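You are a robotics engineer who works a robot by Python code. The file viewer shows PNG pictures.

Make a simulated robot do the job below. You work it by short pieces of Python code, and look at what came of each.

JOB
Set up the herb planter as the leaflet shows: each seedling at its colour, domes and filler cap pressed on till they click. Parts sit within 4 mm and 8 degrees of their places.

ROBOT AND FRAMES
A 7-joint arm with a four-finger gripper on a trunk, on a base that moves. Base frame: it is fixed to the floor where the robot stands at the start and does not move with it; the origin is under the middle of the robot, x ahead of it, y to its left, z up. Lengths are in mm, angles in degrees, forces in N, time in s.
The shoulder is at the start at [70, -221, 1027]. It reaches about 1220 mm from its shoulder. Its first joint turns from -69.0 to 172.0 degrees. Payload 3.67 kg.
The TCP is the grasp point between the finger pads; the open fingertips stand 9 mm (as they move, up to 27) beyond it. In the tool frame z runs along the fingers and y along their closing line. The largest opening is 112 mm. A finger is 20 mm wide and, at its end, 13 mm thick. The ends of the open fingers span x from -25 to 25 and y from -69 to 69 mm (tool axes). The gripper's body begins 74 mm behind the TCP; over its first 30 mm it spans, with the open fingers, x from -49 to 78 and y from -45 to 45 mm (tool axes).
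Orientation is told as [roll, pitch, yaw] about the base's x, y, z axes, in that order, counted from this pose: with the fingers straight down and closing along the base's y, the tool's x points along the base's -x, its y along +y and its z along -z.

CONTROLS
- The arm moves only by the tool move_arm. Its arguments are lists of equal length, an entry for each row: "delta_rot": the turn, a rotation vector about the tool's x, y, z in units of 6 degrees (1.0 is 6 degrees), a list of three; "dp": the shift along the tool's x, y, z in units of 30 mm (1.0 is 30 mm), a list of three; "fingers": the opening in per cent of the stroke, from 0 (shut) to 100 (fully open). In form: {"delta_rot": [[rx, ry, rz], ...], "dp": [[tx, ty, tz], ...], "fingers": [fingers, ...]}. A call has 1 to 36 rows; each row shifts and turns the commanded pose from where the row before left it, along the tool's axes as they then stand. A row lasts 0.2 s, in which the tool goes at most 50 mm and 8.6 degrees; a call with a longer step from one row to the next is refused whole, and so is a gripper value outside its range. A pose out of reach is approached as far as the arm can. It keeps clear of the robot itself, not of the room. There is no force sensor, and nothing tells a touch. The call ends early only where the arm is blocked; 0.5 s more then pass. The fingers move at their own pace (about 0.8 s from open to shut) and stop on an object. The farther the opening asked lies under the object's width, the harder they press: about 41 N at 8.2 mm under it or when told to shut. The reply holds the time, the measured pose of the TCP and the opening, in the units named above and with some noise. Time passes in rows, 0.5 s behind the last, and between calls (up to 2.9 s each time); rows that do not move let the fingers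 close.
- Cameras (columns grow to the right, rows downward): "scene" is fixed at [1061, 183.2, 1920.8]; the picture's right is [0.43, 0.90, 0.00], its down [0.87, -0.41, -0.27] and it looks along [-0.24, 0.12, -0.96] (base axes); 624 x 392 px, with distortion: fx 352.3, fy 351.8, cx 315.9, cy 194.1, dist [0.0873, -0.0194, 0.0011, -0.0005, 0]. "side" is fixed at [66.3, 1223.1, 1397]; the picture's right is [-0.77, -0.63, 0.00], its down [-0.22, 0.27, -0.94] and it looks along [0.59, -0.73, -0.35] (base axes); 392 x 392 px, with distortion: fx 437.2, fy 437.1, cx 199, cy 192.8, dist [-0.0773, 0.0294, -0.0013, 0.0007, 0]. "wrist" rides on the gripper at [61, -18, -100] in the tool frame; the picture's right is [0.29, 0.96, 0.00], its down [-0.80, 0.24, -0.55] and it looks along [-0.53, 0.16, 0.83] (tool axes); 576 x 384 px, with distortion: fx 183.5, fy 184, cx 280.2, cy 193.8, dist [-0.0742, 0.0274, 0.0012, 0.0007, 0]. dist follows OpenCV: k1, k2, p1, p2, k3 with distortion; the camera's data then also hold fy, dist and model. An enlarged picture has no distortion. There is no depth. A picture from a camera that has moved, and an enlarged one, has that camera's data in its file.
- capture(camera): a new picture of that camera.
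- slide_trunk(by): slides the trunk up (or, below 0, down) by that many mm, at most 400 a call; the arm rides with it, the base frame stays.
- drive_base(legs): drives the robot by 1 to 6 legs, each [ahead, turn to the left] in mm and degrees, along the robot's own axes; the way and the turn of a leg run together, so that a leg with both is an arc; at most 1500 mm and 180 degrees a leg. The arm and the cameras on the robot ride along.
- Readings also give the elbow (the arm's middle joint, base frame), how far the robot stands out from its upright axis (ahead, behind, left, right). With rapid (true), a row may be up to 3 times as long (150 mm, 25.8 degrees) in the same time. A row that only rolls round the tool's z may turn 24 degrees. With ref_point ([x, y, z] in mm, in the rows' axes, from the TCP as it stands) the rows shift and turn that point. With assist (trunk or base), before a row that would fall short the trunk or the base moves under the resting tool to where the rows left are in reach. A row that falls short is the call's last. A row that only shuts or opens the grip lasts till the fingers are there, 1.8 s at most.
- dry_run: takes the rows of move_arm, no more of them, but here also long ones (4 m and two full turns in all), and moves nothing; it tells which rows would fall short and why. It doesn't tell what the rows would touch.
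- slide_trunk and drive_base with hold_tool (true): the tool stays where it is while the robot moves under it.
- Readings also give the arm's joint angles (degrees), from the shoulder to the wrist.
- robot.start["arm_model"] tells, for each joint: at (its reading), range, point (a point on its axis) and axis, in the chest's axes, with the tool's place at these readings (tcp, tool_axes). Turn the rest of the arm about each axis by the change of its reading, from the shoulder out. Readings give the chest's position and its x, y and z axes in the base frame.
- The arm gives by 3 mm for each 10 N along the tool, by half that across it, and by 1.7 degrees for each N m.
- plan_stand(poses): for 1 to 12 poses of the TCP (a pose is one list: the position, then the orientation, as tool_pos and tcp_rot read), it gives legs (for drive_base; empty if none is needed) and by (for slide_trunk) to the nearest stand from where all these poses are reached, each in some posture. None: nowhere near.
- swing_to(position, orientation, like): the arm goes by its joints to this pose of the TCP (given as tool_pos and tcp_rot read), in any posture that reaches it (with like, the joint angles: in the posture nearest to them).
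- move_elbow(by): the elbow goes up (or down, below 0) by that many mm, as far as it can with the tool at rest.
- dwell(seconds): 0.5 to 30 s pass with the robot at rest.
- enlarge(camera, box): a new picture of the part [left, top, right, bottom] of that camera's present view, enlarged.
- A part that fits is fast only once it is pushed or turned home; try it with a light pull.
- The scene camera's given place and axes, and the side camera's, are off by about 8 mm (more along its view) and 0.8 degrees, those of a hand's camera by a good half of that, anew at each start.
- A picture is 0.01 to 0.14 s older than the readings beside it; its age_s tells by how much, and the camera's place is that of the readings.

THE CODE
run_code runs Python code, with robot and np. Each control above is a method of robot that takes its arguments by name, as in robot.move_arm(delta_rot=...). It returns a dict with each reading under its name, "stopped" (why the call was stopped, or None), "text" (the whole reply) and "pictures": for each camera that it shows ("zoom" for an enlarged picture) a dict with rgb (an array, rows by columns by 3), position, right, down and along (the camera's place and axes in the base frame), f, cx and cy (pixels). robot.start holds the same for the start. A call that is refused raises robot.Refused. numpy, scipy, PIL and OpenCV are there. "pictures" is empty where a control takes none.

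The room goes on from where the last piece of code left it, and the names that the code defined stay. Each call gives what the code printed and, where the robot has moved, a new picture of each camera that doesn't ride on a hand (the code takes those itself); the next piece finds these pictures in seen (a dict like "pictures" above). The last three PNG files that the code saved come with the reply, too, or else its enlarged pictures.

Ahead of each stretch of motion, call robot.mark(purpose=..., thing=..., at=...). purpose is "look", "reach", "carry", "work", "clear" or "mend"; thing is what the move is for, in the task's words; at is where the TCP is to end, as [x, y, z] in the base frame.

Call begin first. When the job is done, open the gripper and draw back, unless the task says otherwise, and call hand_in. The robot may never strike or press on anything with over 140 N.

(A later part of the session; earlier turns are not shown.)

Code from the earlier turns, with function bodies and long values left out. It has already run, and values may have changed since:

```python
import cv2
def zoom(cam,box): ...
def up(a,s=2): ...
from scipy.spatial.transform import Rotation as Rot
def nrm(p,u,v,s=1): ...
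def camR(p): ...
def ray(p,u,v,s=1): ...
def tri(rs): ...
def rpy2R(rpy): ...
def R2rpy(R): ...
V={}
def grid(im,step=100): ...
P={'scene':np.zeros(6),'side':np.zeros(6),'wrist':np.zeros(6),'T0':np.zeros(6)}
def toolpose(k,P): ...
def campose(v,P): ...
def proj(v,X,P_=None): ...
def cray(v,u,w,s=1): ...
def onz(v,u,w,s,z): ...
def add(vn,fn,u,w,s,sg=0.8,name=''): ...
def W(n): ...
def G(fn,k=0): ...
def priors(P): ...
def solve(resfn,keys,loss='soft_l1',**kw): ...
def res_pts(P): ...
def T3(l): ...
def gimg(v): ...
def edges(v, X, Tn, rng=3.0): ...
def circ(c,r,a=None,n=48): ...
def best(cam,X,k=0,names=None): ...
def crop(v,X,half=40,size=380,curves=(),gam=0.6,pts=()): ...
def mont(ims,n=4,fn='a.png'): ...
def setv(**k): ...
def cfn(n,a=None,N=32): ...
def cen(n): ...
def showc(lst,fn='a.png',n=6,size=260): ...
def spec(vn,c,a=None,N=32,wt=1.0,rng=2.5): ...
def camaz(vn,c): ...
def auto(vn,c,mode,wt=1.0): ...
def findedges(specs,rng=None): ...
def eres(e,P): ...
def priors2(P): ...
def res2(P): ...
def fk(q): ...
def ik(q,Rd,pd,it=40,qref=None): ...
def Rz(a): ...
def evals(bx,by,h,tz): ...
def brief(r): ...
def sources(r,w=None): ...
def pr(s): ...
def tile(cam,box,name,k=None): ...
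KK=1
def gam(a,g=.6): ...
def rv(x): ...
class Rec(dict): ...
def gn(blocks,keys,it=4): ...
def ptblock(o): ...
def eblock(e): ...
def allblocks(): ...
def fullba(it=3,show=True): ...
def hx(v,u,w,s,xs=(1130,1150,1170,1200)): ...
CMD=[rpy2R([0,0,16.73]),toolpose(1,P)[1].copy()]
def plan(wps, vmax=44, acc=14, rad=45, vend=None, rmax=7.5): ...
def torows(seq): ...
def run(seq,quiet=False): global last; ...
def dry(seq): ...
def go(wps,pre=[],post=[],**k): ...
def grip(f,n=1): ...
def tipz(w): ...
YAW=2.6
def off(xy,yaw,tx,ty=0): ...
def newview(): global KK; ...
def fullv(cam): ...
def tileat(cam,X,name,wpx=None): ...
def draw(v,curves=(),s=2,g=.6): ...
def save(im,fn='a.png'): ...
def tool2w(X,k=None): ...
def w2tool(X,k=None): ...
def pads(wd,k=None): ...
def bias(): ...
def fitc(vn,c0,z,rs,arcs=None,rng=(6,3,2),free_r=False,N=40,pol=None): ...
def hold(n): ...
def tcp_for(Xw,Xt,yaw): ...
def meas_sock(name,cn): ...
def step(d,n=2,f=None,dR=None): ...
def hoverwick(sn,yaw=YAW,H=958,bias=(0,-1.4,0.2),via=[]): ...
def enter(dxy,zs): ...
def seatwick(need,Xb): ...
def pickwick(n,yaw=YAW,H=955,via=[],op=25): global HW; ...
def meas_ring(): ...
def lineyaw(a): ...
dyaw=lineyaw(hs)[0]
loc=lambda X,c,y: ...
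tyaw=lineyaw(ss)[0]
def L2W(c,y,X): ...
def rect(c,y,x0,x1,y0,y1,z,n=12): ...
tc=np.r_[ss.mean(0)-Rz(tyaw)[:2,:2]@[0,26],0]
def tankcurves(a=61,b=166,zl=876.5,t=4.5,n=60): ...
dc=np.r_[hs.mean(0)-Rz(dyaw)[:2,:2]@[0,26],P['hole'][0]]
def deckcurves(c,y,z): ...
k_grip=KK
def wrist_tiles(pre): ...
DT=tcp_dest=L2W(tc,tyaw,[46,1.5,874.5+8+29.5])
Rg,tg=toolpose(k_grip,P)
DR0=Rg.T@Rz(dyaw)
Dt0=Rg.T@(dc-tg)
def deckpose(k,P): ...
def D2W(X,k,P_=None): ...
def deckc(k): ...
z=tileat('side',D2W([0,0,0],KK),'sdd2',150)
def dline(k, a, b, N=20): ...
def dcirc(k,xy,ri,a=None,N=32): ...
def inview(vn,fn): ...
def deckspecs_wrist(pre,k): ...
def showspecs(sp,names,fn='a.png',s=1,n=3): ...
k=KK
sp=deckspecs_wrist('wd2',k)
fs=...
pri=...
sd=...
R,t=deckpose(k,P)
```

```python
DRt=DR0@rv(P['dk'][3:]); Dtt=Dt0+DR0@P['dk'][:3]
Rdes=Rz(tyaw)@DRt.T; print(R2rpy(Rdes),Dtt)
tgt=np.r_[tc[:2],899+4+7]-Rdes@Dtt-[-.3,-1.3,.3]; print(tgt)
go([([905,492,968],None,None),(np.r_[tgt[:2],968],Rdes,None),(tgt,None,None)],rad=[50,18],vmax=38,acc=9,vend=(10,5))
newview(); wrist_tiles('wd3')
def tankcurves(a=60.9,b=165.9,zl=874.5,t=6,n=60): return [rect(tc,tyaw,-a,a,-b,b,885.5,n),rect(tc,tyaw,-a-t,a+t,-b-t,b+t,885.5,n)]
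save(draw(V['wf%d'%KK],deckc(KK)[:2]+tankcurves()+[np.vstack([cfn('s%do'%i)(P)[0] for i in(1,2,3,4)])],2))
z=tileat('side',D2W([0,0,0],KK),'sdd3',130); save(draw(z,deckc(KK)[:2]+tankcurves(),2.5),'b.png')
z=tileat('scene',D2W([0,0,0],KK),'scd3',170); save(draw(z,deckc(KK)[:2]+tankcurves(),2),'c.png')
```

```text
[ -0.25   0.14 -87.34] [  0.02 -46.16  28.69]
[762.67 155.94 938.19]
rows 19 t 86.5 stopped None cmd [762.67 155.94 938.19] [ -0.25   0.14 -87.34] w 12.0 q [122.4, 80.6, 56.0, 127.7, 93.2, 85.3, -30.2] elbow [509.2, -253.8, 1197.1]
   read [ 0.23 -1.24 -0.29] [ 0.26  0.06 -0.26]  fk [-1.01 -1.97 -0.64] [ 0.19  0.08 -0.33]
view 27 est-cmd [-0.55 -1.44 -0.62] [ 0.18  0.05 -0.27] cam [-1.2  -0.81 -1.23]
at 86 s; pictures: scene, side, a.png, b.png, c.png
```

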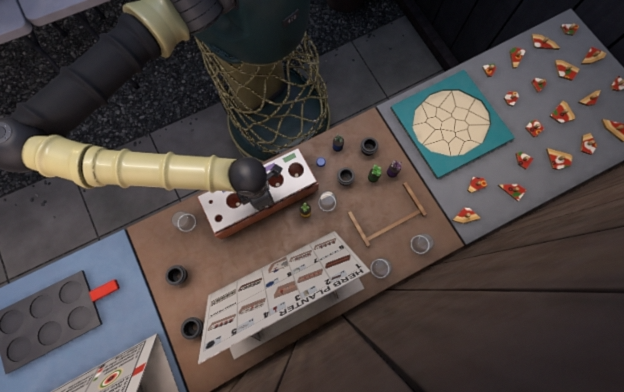

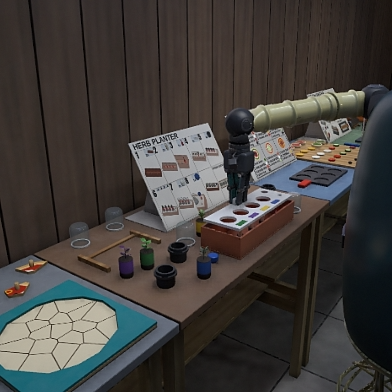

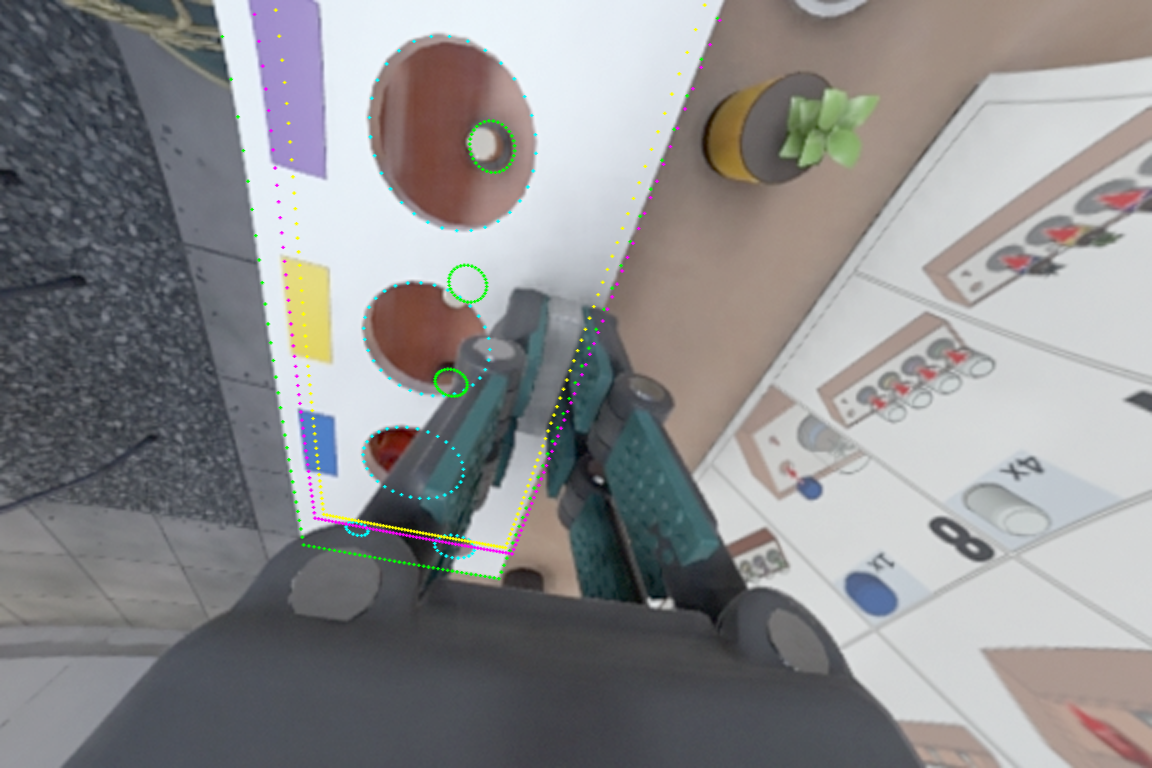

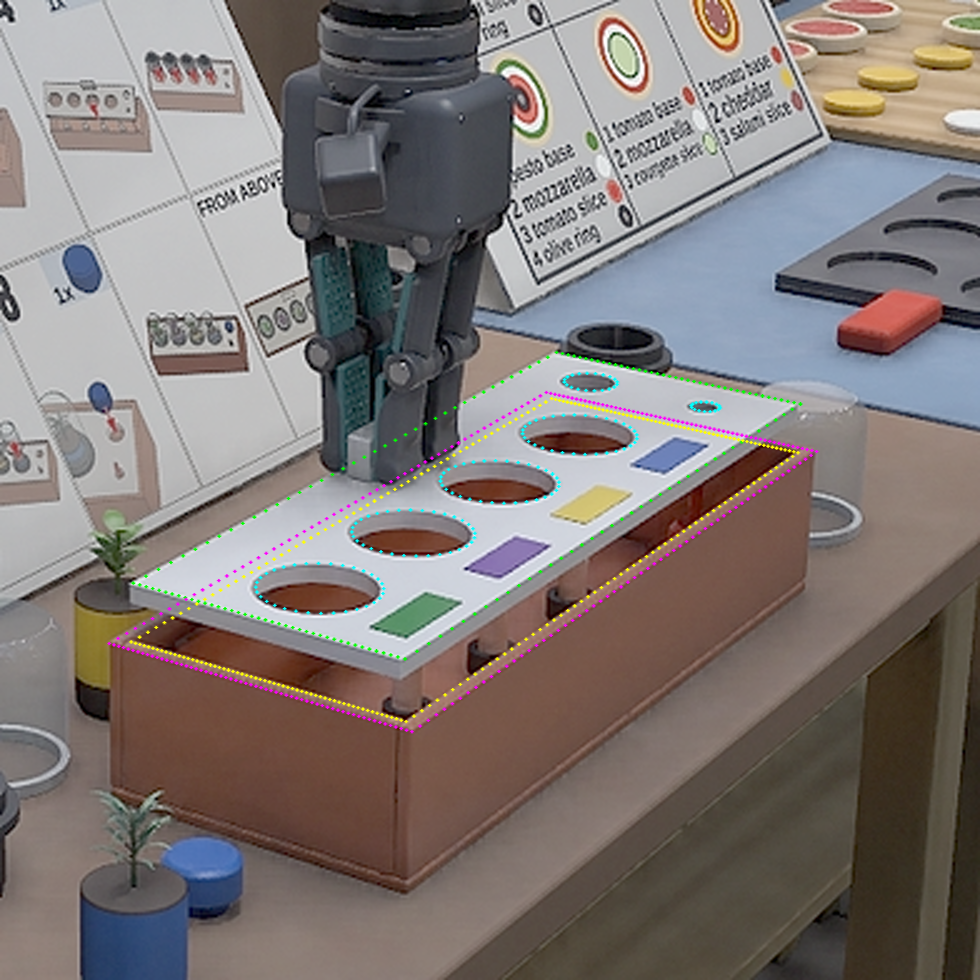

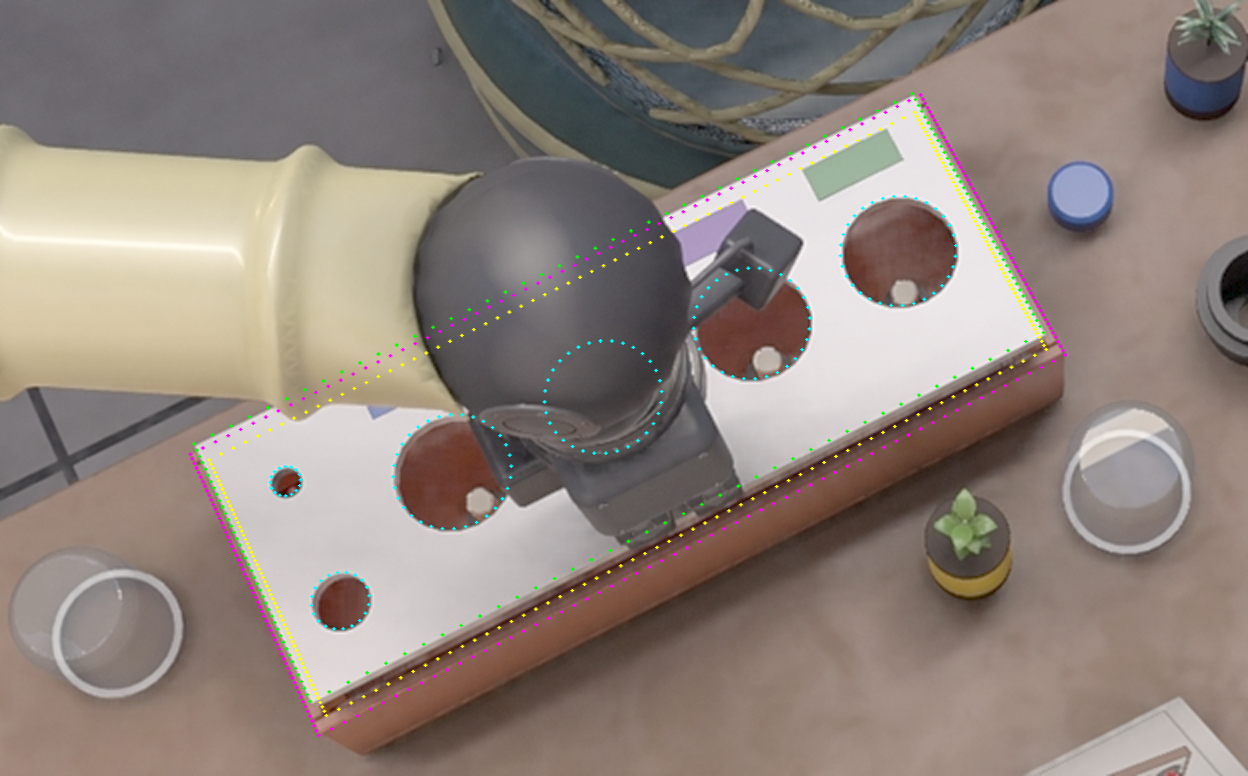

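```python
P['tk']=np.r_[tc[:2],tyaw]
def tline(a,b,N=20,key='tk'):
    def f(P):
        A=np.array(a,float);B=np.array(b,float); R=Rz(P[key][2]); return np.linspace(A,B,N)@R.T+np.r_[P[key][:2],0],np.tile(R@(B-A)/np.linalg.norm(B-A),(N,1))
    return f
def tcirc(xy,z,r,a=None,N=32):
    def f(P):
        X,Tn=circ((xy[0],xy[1],z),r,a,N); R=Rz(P['tk'][2]); return X@R.T+np.r_[P['tk'][:2],0],Tn@R.T
    return f
def deck_specs(k):
    pre='dd%d'%k; wrist_tiles(pre); sp=deckspecs_wrist(pre,k); names=[]
    ends=[[dline(k,lambda s:(-s[0]+2,s[1],0),lambda s:(s[0]-2,s[1],0)),dline(k,lambda s:(-s[0],90,0),lambda s:(-s[0],160,0)),dline(k,lambda s:(s[0],90,0),lambda s:(s[0],160,0)),dcirc(k,(0,128),2)],
      [dline(k,lambda s:(-s[0]+2,-s[1],0),lambda s:(s[0]-2,-s[1],0)),dline(k,lambda s:(-s[0],-160,0),lambda s:(-s[0],-128,0)),dline(k,lambda s:(s[0],-160,0),lambda s:(s[0],-90,0)),dcirc(k,(-28,-138),3),dcirc(k,(28,-138),4)]]
    for cam in('side','scene'):
        for j,Xl in enumerate([(0,130,0),(0,-130,0)]):
            vn='%s%s%d'%(pre,cam,j); tileat(cam,D2W(Xl,k),vn); names.append(vn)
            for i,f in enumerate(ends[j]):
                if cam=='scene' and i==2: continue
                if cam=='scene' and i>=3: f=dcirc(k,[(0,128),(-28,-138),(28,-138)][j+i-3],[2,3,4][j+i-3],(-70,90))
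                if inview(vn,f): sp.append(dict(v=vn,fn=f,wt=1,rng=3,name='deck'))
    return sp,names
dk1=P['dk'].copy()
def fit_deck(k,sp):
    pri=[(lambda P:np.r_[P['T%d'%k][:3]/[.7,.7,.5],P['T%d'%k][3:]/.06],0),(lambda P:(P['dk']-dk1)/[.3,.3,.3,.1,.1,.1],0)]
    for g in(4,2.5,2):
        findedges(sp,g); sd=gn([eblock(e) for e in sp]+pri,['dk','T%d'%k],3)
    for a in sd: print(a,P[a],sd[a])
    R,t=deckpose(k,P); e=Rot.from_matrix(R).as_euler('xyz',degrees=True); print('deck',t,e,'tank',P['tk']); return t,e
k=KK; sp,names=deck_specs(k); t_,e_=fit_deck(k,sp)
tileat('wrist',cen('s3o'),'wds3'); print('s3 from wrist',fitc('wds3',P['s3_'],P['sock'][0],[10.49],[[(-90,90)]],rng=(6,3,2)),P['s3_'])
# has the tank moved? same outer lines, first and present pictures
TL=[('side',(-66.9,-150,885.5),(-66.9,-60,885.5)),('side',(-66.9,60,885.5),(-66.9,150,885.5)),('side',(-55,171.9,885.5),(55,171.9,885.5)),('side',(66.5,171.5,830),(66.5,171.5,860)),('side',(-66.5,-171.5,830),(-66.5,-171.5,860)),('scene',(66.9,-160,885.5),(66.9,-80,885.5)),('scene',(66.9,80,885.5),(66.9,160,885.5)),('scene',(66.5,-171.5,830),(66.5,-171.5,880)),('scene',(66.5,171.5,830),(66.5,171.5,880))]
for cam,a,b in TL:
    f=tline(a,b); X,Tn=f(P); o=[]
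    for kk in(0,k):
        vn=best(cam,X.mean(0),kk); p,n,g=edges(V[vn],X,Tn,4); d=((p-proj(V[vn],X))*n).sum(1)/V[vn]['f']*1100; o.append(np.median(d[g>0.02]) if (g>0.02).any() else np.nan)
    print(cam,a,np.round(o,2),round(o[1]-o[0],2))
showspecs(sp,names,n=2,s=1.3)
```

```text
dk [-0.28 -0.41  1.07 -0.01 -0.04  0.04] [0.04 0.04 0.06 0.03 0.05 0.03]
T27 [ 1.05  0.29 -0.58 -0.03 -0.02  0.  ] [0.07 0.08 0.09 0.04 0.05 0.03]
deck [716.95 153.   908.5 ] [0.13 0.03 2.35] tank [716.13 152.59   2.61]
s3 from wrist (array([713.28, 212.51]), array([10.49]), 0.18) [713.37 212.55]
side (-66.9, -150, 885.5) [-0.39 -0.22] 0.17
side (-66.9, 60, 885.5) [-0.09 -0.31] -0.22
side (-55, 171.9, 885.5) [-0.44 -0.12] 0.32
side (66.5, 171.5, 830) [0.22 0.17] -0.05
side (-66.5, -171.5, 830) [0.04 0.13] 0.08
scene (66.9, -160, 885.5) [0.42 0.1 ] -0.32
scene (66.9, 80, 885.5) [1.05 0.7 ] -0.35
scene (66.5, -171.5, 830) [ 0.08 -0.15] -0.23
scene (66.5, 171.5, 830) [-0.07 -0.17] -0.1
Traceback (most recent call last):
  File "code53", line 39, in <module>
    showspecs(sp,names,n=2,s=1.3)
    ~~~~~~~~~^^^^^^^^^^^^^^^^^^^^
  File "code51", line 31, in showspecs
    H,Wd=int(392*s),int(624*s); o=np.zeros((H,Wd,3),np.uint8); o[:im.shape[0],:im.shape[1]]=im; ims.append(o)
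                                                               ~^^^^^^^^^^^^^^^^^^^^^^^^^^^
ValueError: could not broadcast input array from shape (510,510,3) into shape (509,510,3)
at 86 s; pictures: 258_zoom.png, 259_zoom.png, 260_zoom.png
```

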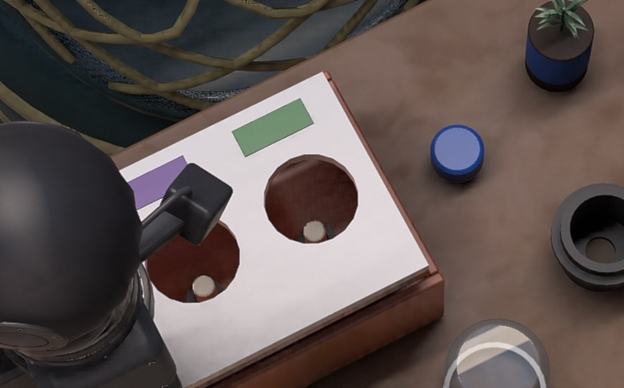

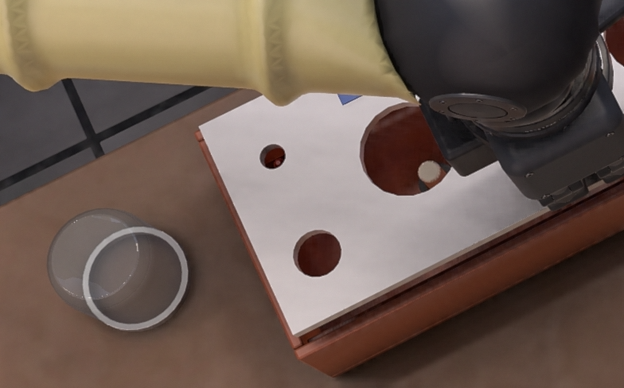

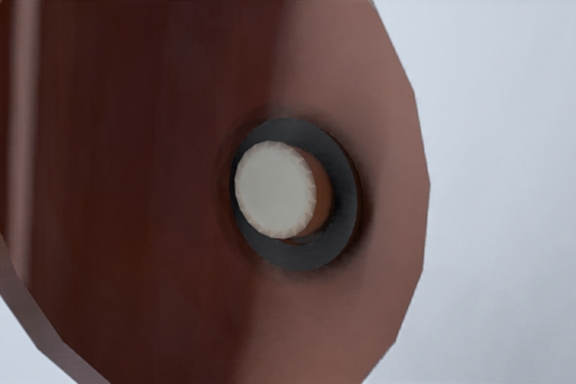

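```python
P['tk'][2]=2.64
def deckcorr(t_,e_,dz,gain=1.):
    dyaw_=P['tk'][2]-e_[2]; d=np.r_[P['tk'][:2]-t_[:2],0]+np.cross([0,0,np.radians(dyaw_)],[46,2,0]); d[:2]*=gain; d[2]=dz
    return d,np.array([-e_[0],-e_[1],dyaw_])
d,dR=deckcorr(t_,e_,-13.0); print(d,dR)
Rn=rv(dR)@CMD[0]
run([(CMD[1]+d*[1,1,f],Rn.copy(),0) for f in(.15,.45,.8,1)])
newview(); k=KK; sp,names=deck_specs(k); t_,e_=fit_deck(k,sp)
tileat('wrist',cen('s3o'),'wds3b'); print('s3 from wrist',fitc('wds3b',P['s3_'],P['sock'][0],[10.49],[[(-90,90)]],rng=(6,3,2)),P['s3_'])
ims=[]
for cam,Xl in[('side',(60,165,-3)),('side',(-60,165,-3)),('side',(-60,-165,-3)),('scene',(60,165,-3)),('scene',(60,-165,-3)),('scene',(-30,-140,0))]:
    X=D2W(Xl,k); z=tileat(cam,X,'tmp'); ims.append(crop(z,X,25,500,gam=.8))
mont(ims,3)
```

```text
[ -0.84  -0.19 -13.  ] [-0.13 -0.03  0.29]
rows 4 t 87.8 stopped None cmd [761.83 155.75 925.19] [ -0.23   0.   -87.05] w 12.0 q [121.6, 80.4, 55.2, 127.9, 92.0, 84.4, -30.4] elbow [509.8, -255.6, 1193.5]
   read [ 0.07 -2.65 -0.59] [-0.21  0.06 -0.05]  fk [-1.47 -1.49  0.03] [-0.11  0.11 -0.01]
view 28 est-cmd [-0.77 -1.85 -0.31] [-0.13  0.09 -0.06] cam [-1.04 -0.93 -0.42]
dk [-0.28 -0.42  1.05  0.   -0.03  0.04] [0.04 0.04 0.07 0.03 0.05 0.03]
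T28 [ 1.06  0.52 -0.52  0.04 -0.01 -0.01] [0.07 0.07 0.09 0.04 0.05 0.03]
deck [715.91 152.05 895.87] [-0.23  0.08  2.85] tank [716.13 152.59   2.64]
s3 from wrist (array([713.38, 212.53]), array([10.49]), 0.16) [713.37 212.55]
at 88 s; pictures: scene, side, a.png
```

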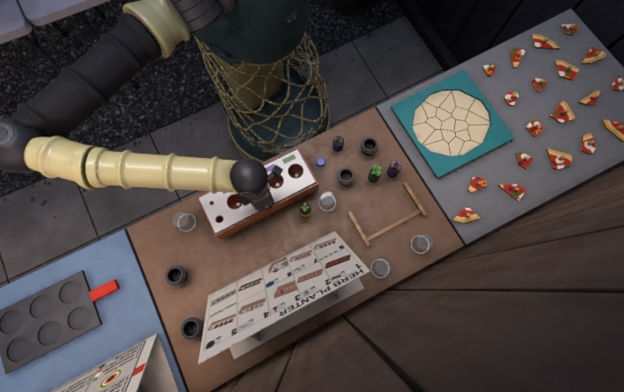

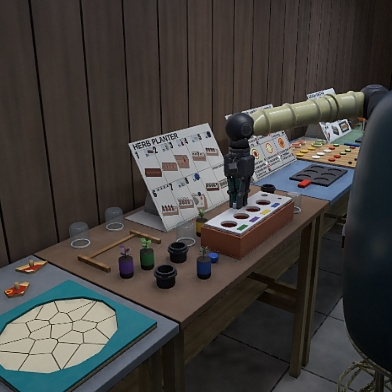

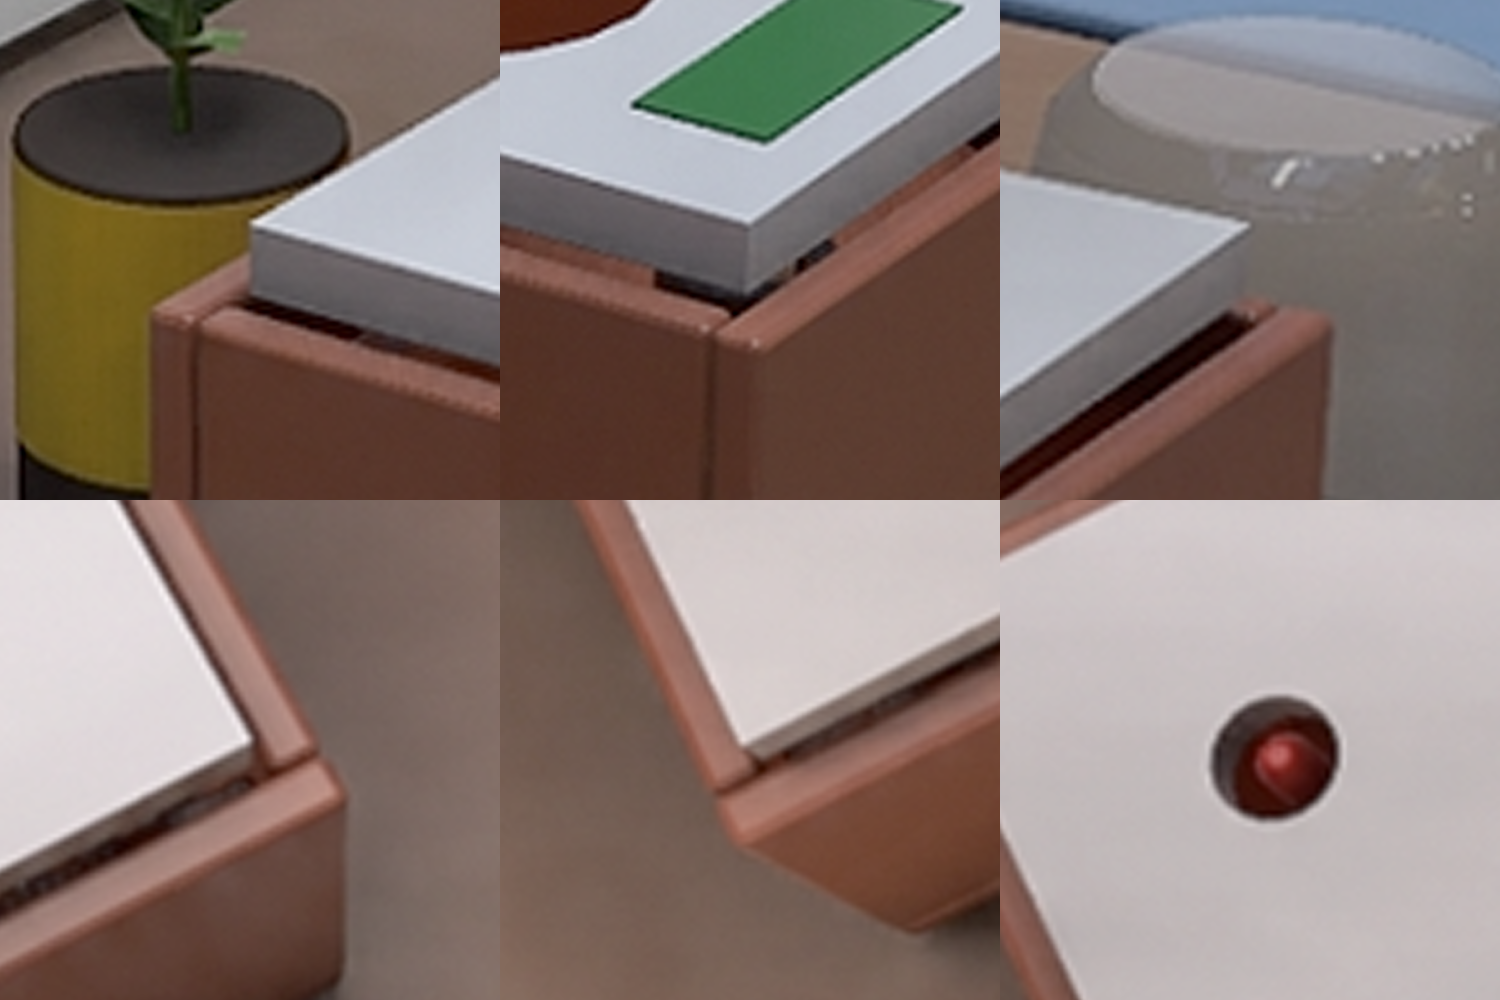

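```python
Rn=rv([0.13,-0.04,-0.14])@CMD[0]; d=np.array([0.2,0.3,0])
run([(CMD[1]+d+[0,0,-z_],Rn.copy(),0) for z_ in(0.5,2.2,5)])
newview(); k=KK; sp,names=deck_specs(k); t_,e_=fit_deck(k,sp)
def deckcorners(k):
    ims=[]
    for cam,Xl in[('side',(60,165,-3)),('side',(-60,165,-3)),('side',(-60,-165,-3)),('scene',(60,165,-3)),('scene',(60,-165,-3)),('scene',(-40,-150,0))]:
        X=D2W(Xl,k); z=tileat(cam,X,'tmp'); ims.append(crop(z,X,25,400,gam=.8))
    mont(ims,3)
deckcorners(k)
```

```text
rows 3 t 89.0 stopped None cmd [762.03 156.05 920.19] [ -0.18   0.13 -87.19] w 12.0 q [121.3, 80.5, 54.9, 127.9, 91.5, 83.8, -30.3] elbow [511.0, -253.8, 1190.2]
   read [ 0.17 -2.15  1.11] [-0.13  0.01 -0.11]  fk [-1.21 -2.33  0.02] [-0.09  0.01 -0.03]
view 29 est-cmd [-0.56 -1.89  0.24] [-0.13  0.01 -0.03] cam [-0.72 -0.46 -1.1 ]
dk [-0.28 -0.41  1.03 -0.02 -0.05  0.03] [0.04 0.04 0.06 0.03 0.05 0.03]
T29 [ 0.97 -0.02 -0.92 -0.01 -0.02 -0.01] [0.07 0.08 0.09 0.04 0.05 0.03]
deck [716.29 151.91 890.87] [-0.18 -0.09  2.73] tank [716.13 152.59   2.64]
at 89 s; pictures: scene, side, a.png
```

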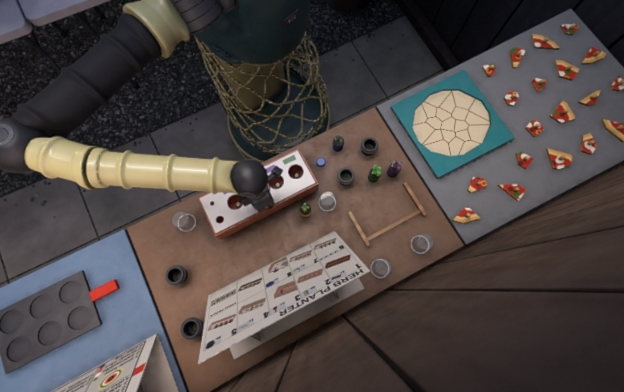

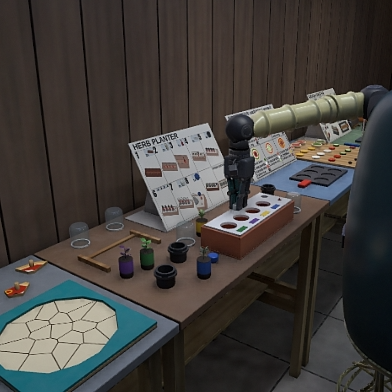

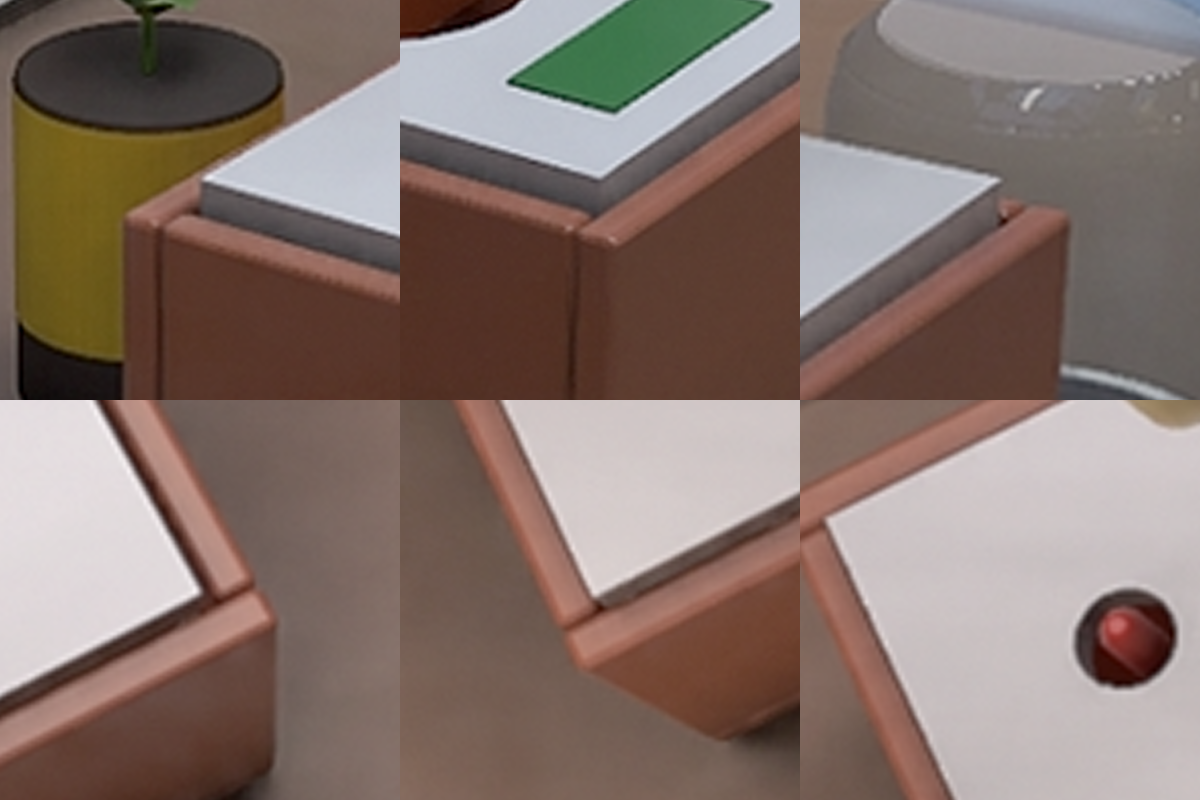

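```python
run(step([0,0.4,-6.6],3)); newview(); k=KK; sp,names=deck_specs(k); t_,e_=fit_deck(k,sp)
robot.mark(purpose='clear',thing='deck',at=(CMD[1]+[0,0,60]).tolist())
run(grip(11)+grip(13)+grip(20)); newview(); deckcorners(KK)
```

```text
rows 3 t 89.9 stopped None cmd [762.03 156.45 913.59] [ -0.18   0.13 -87.19] w 12.0 q [120.9, 80.5, 54.5, 128.0, 90.9, 83.2, -30.1] elbow [512.8, -254.0, 1192.5]
   read [-0.13 -2.05 -0.09] [-0.13  0.01 -0.11]  fk [-2.08 -2.73  0.54] [-0.12 -0.05 -0.1 ]
view 30 est-cmd [-1.52 -2.23 -0.02] [-0.11 -0.02 -0.11] cam [-3.16 -1.55 -0.99]
dk [-0.24 -0.42  1.05  0.    0.03  0.05] [0.04 0.04 0.07 0.04 0.06 0.03]
T30 [ 0.98  0.27 -0.12  0.05  0.06  0.02] [0.07 0.08 0.1  0.04 0.05 0.03]
deck [715.36 152.34 884.88] [-0.07  0.04  2.69] tank [716.13 152.59   2.64]
rows 3 t 91.5 stopped None cmd [762.03 156.45 913.59] [ -0.18   0.13 -87.19] w 22.6 q [121.0, 80.4, 54.5, 127.9, 91.3, 83.2, -30.1] elbow [512.8, -254.0, 1192.5]
   read [ 0.07 -2.55  1.81] [ 0.06  0.12 -0.11]  fk [-2.46 -1.57  1.86] [ 0.03  0.16 -0.16]
view 31 est-cmd [-1.23 -1.78  1.74] [ 0.04  0.14 -0.16] cam [-1.37 -0.62  1.34]
at 92 s; pictures: scene, side, a.png
```

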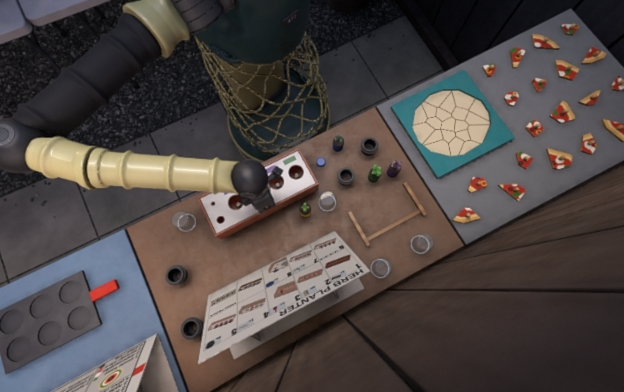

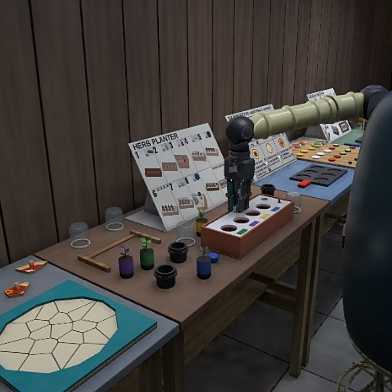

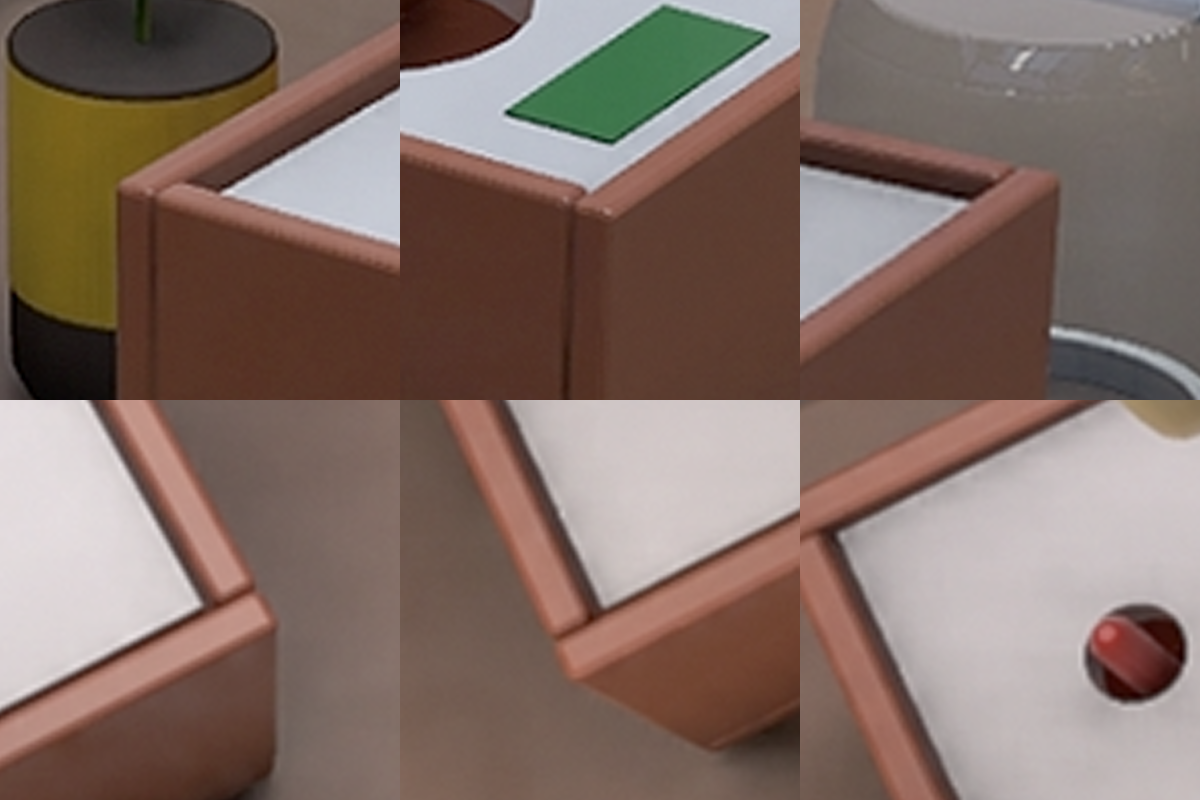

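```python
print(P['pot'],P['potD_'],P['potC_'],P['potA_'],P['potB_'])
ZP=P['pot'][0]
def potcurves(c,z): return [circ(np.r_[c[:2],z],19.3)[0],circ(np.r_[c[:2],z],24.3)[0],circ(np.r_[c[:2],z-9],29.3)[0],circ(np.r_[c[:2],z-42],23.3)[0]]
tgt=np.r_[P['potD_'],ZP-7.8+tipz(47.6)]-[-.8,-1.5,0]
robot.mark(purpose='reach',thing='pot',at=tgt.tolist())
go([(np.r_[CMD[1][:2],965],None,None),([890,-125,965],YAW-90,50),(np.r_[tgt[:2],945],None,56),(tgt,None,None)],rad=[28,70,35])
w=newview(); X=np.r_[P['potD_'],ZP]; z=tileat('wrist',X,'wp0',170); save(draw(z,potcurves(P['potD_'],ZP),2))
X=np.r_[P['potB_'],ZP-20]; vs=best('side',X); mont([crop(V[vs],X,38,700,curves=potcurves(P['potB_'],ZP)+[circ(np.r_[P['potB_'],ZP-13],29.3)[0]],gam=.45)],1,'b.png')
```

```text
[861.71  19.36  24.3 ] [ 994.81 -170.61] [ 838.84 -164.01] [779.25 421.05] [719.05 536.56]
rows 17 t 95.8 stopped None cmd [ 995.61 -169.11  880.63] [  0.    0.  -87.4] w 61.7 q [116.6, 79.1, 53.2, 79.9, 95.7, 80.5, -76.8] elbow [524.0, -245.3, 1189.3]
   read [-1.61 -2.19  1.87] [ 0.   0.  -0.2]  fk [-1.94 -2.87  0.27] [-0.08  0.05 -0.26]
view 32 est-cmd [-2.18 -2.4   0.9 ] [-0.05  0.04 -0.22] cam [-3.8  -1.88  0.21]
at 96 s; pictures: scene, side, a.png, b.png
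```

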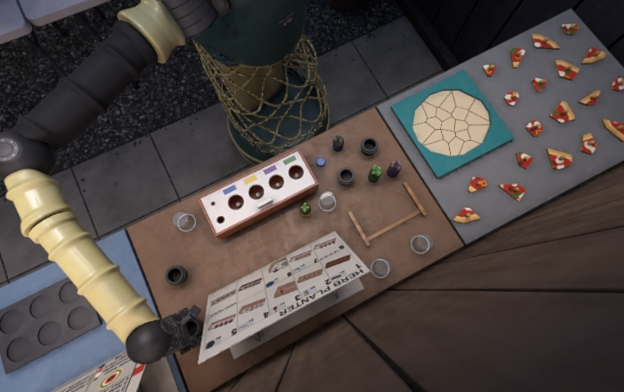

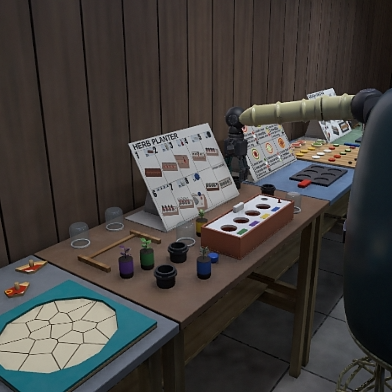

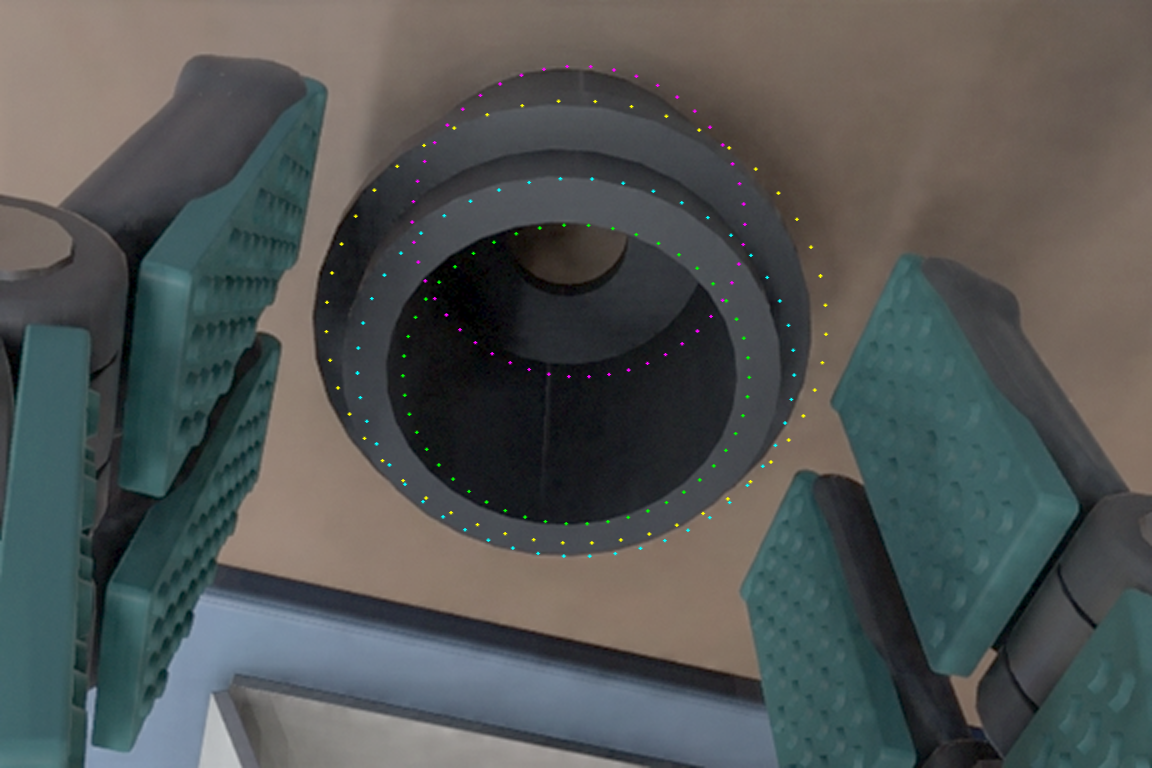

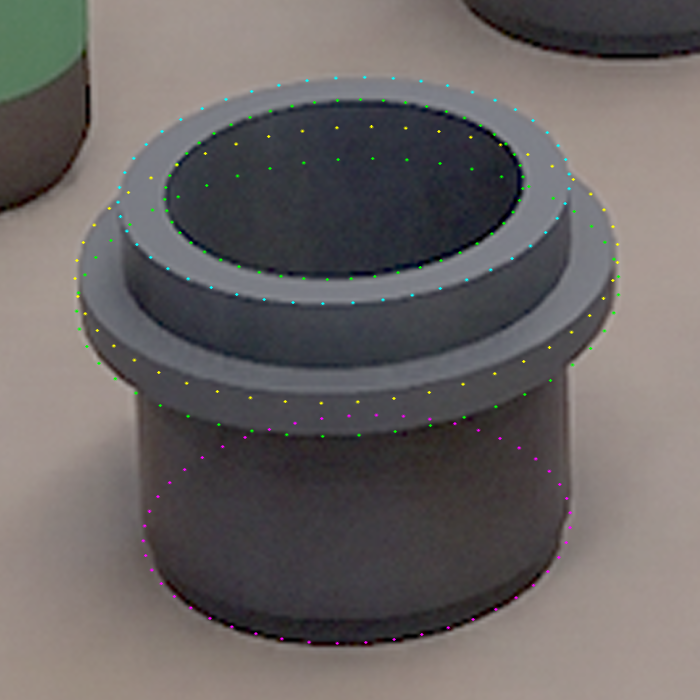

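```python
def potcurves(c,z): return [circ(np.r_[c[:2],z],19.3)[0],circ(np.r_[c[:2],z],24.3)[0],circ(np.r_[c[:2],z-8],29.)[0],circ(np.r_[c[:2],z-42],23.4)[0]]
c,r_,e=fitc('wp0',P['potD_'],[ZP,ZP],[19.36,24.3],None,rng=(10,5,2),free_r=True); print(c,r_,e,w2tool(np.r_[c,ZP]))
def grippot():
    global HP
    run(grip(32)); newview(); nm='wp%d'%KK; X=tool2w([0,0,19]); z=tileat('wrist',X,nm,150)
    c,r_,e=fitc(nm,X,[ZP],[19.3],None,rng=(10,5,2),free_r=True); HP=w2tool(np.r_[c,ZP]); print(c,r_,e,'pot top in tool',HP)
    save(draw(z,potcurves(c,ZP),1.5))
if np.linalg.norm(w2tool(np.r_[c,ZP])[:2])<2: grippot()
```

```text
[ 993.26 -171.03] [19.46 24.35] 0.1 [ 0.5  -0.14 19.81]
rows 1 t 96.6 stopped None cmd [ 995.61 -169.11  880.63] [  0.    0.  -87.4] w 45.5 q [116.3, 79.0, 53.2, 79.5, 96.0, 80.2, -77.2] elbow [524.0, -245.3, 1189.3]
   read [-1.91 -1.99  0.57] [ 0.  -0.1 -0.2]  fk [-1.52 -1.19  1.2 ] [-0.09 -0.01 -0.22]
view 33 est-cmd [-1.81 -1.2   0.74] [-0.04 -0.07 -0.2 ] cam [-2.17  0.38  0.14]
[ 993.72 -170.1 ] [19.44] 0.11 pot top in tool [ 0.22 -0.1  19.65]
at 97 s; pictures: scene, side, a.png
```

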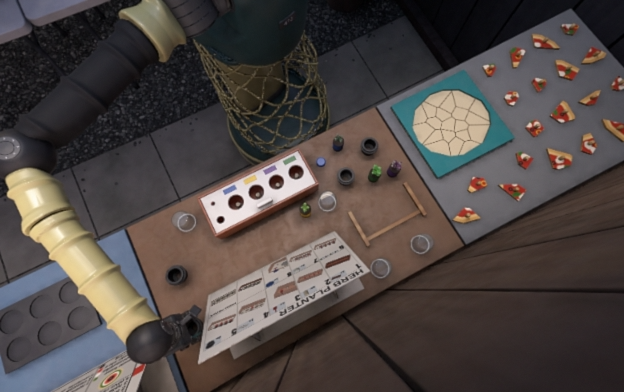

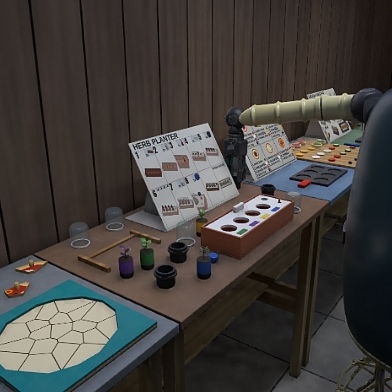

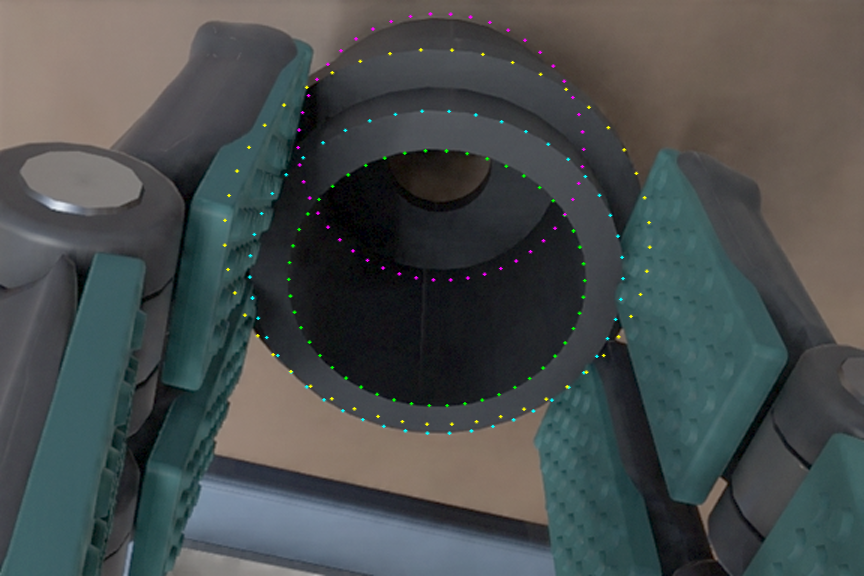

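```python
P['dw']=np.r_[tc[:2],2.64,882.5]
def wcirc(xy,r,a=None,N=32,dz=0):
    def f(P):
        X,Tn=circ((xy[0],xy[1],P['dw'][3]+dz),r,a,N); R=Rz(P['dw'][2]); return X@R.T+np.r_[P['dw'][:2],0],Tn@R.T
    return f
def hole(i): return L2W(P['dw'],P['dw'][2],[0,[-76,-8,60,128][i-1],P['dw'][3]])
def fit_deckworld(items=(1,2,3,4,'f'),show=True):
    sp=[];names=[]
    for i in items:
        xy,r=((0,[-76,-8,60,128][i-1]),24.25) if i!='f' else ((28,-138),11.75); X=L2W(P['dw'],P['dw'][2],[*xy,P['dw'][3]])
        for cam in('side','scene'):
            vn='dw%s%s'%(cam,i); tileat(cam,X,vn); names.append(vn); sp.append(dict(v=vn,fn=wcirc(xy,r,None if cam=='side' else(-80,80)),wt=1,rng=3,name='h'))
    for g in(4,2.5,2):
        findedges(sp,g); sd=gn([eblock(e) for e in sp],['dw'],3)
    print('deck',P['dw'],sd['dw'])
fit_deckworld()
def hoverpot(i,yaw,via=[],H=985,bias=(-.6,-1.5,0.3),rad=35):
    tgt=tcp_for(hole(i)+[0,0,43+4],HP,yaw)-bias
    robot.mark(purpose='carry',thing='pot',at=(tgt-[0,0,34]).tolist())
    go([(np.r_[CMD[1][:2],H],None,None)]+via+[(np.r_[tgt[:2],H+5],yaw,None),(tgt,None,None)],rad=rad,vend=(12,6))
    return meas_pot(i)
def meas_pot(i,show=True):
    newview(); k=KK; nm='wq%d'%k; Xt=tool2w(HP); z=tileat('wrist',tool2w([8,0,35]),nm,150)
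    c,r_,e=fitc(nm,Xt,[Xt[2]],[19.42],None,rng=(5,2)); print('slip',c-Xt[:2],e)
    ch,r_,e=fitc(nm,hole(i),[P['dw'][3]],[24.2],[[(-42,42)]],rng=(7,4,2),N=90); Xb=tool2w(HP+[0,0,43]); print('hole',ch,hole(i),e,'bottom',Xb,'need(wrist)',ch-Xb[:2])
    im=draw(z,[circ(Xt,19.42)[0],circ(np.r_[ch,P['dw'][3]],24.2)[0],circ(Xb+[0,0,1],23.4)[0]],1.5)
    zs=tileat('side',hole(i)+[0,0,20],nm+'s'); im2=crop(zs,hole(i)+[0,0,20],45,576,curves=[circ(hole(i),24.2)[0],circ(Xb+[0,0,1],23.4)[0],circ(Xt-[0,0,8],29)[0]],gam=.5)
    save(np.hstack([im,im2])); return ch-Xb[:2],Xb
need,Xb=hoverpot(1,YAW-90,via=[([880,-120,988],None,None)],rad=[40,60,25])
```

```text
deck [715.24 152.5    2.69 882.59] [0.05 0.06 0.03 0.05]
rows 18 t 101.2 stopped None cmd [719.51  77.86 948.95] [  0.    0.  -87.4] w 45.5 q [129.5, 94.2, 54.0, 131.7, 90.3, 94.4, -37.3] elbow [414.9, -296.3, 1135.2]
   read [0.29 0.04 0.05] [-0.   0.1 -0.2]  fk [-0.53 -0.53  1.66] [-0.01  0.06 -0.2 ]
view 34 est-cmd [-0.38 -0.04  0.94] [-0.02  0.06 -0.21] cam [-1.43  0.79  1.28]
slip [0.02 0.04] 0.19
hole [718.72  76.67] [718.8   76.58 882.59] 0.28 bottom [718.95  78.03 887.24] need(wrist) [-0.23 -1.36]
at 101 s; pictures: scene, side, a.png
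```

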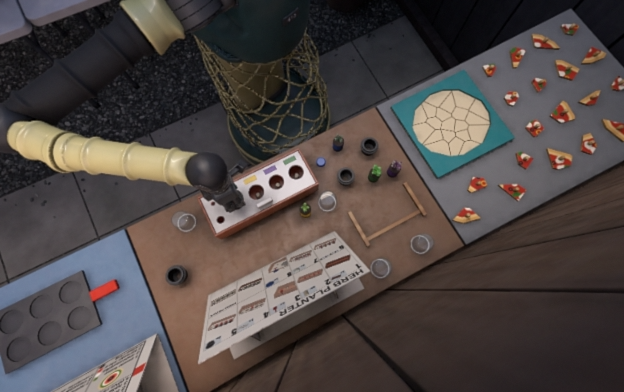

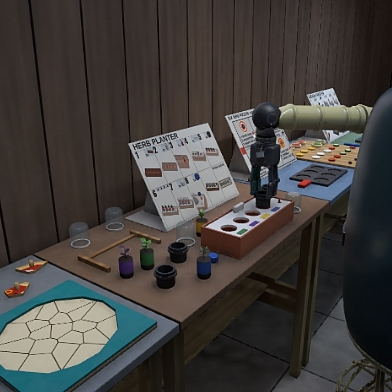

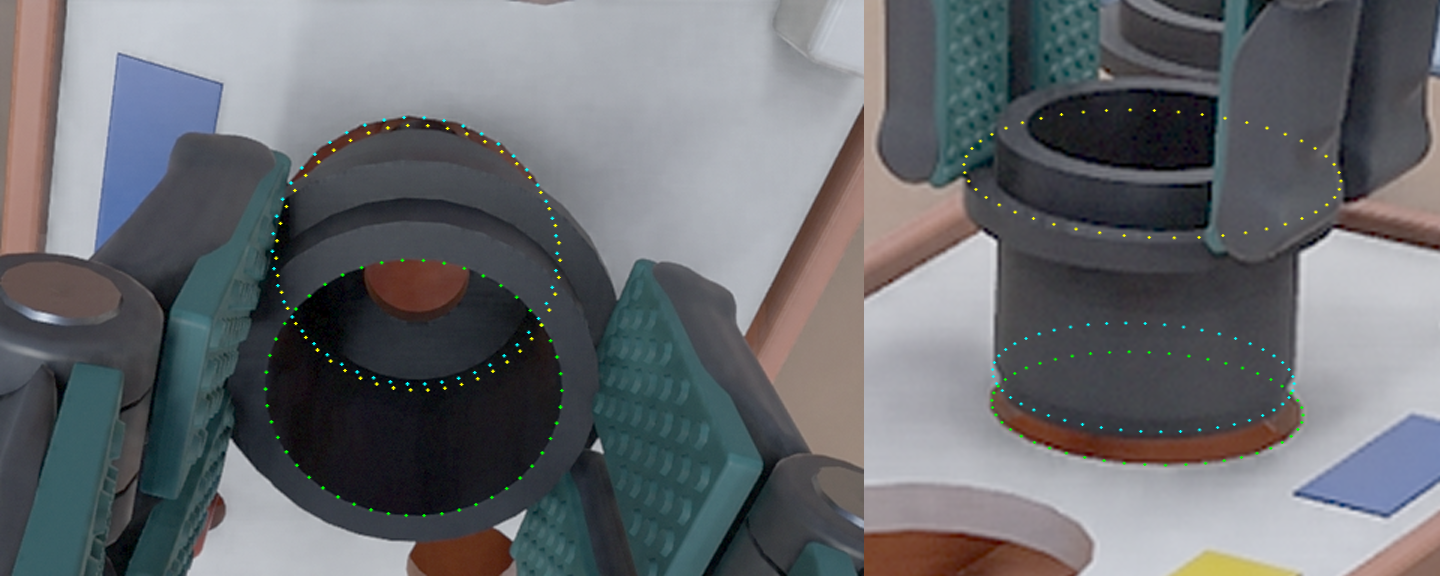

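```python
enter([-0.15,-0.9],[1.5,5,10]); need,Xb=meas_pot(1)
```

```text
rows 3 t 102.3 stopped None cmd [719.36  76.96 938.95] [  0.    0.  -87.4] w 45.5 q [128.9, 94.5, 53.2, 131.7, 89.3, 93.4, -37.6] elbow [413.3, -293.9, 1132.1]
   read [-0.46 -0.46  0.35] [-0.   0.1 -0.2]  fk [-0.73 -0.96  0.76] [ 0.07  0.07 -0.16]
view 35 est-cmd [-0.66 -0.62  0.07] [ 0.02  0.09 -0.19] cam [-0.92 -0.26 -1.88]
slip [0.01 0.04] 0.2
hole [718.18  76.64] [718.8   76.58 882.59] 0.34 bottom [718.49  76.58 876.37] need(wrist) [-0.31  0.06]
at 102 s; pictures: scene, side, a.png
```

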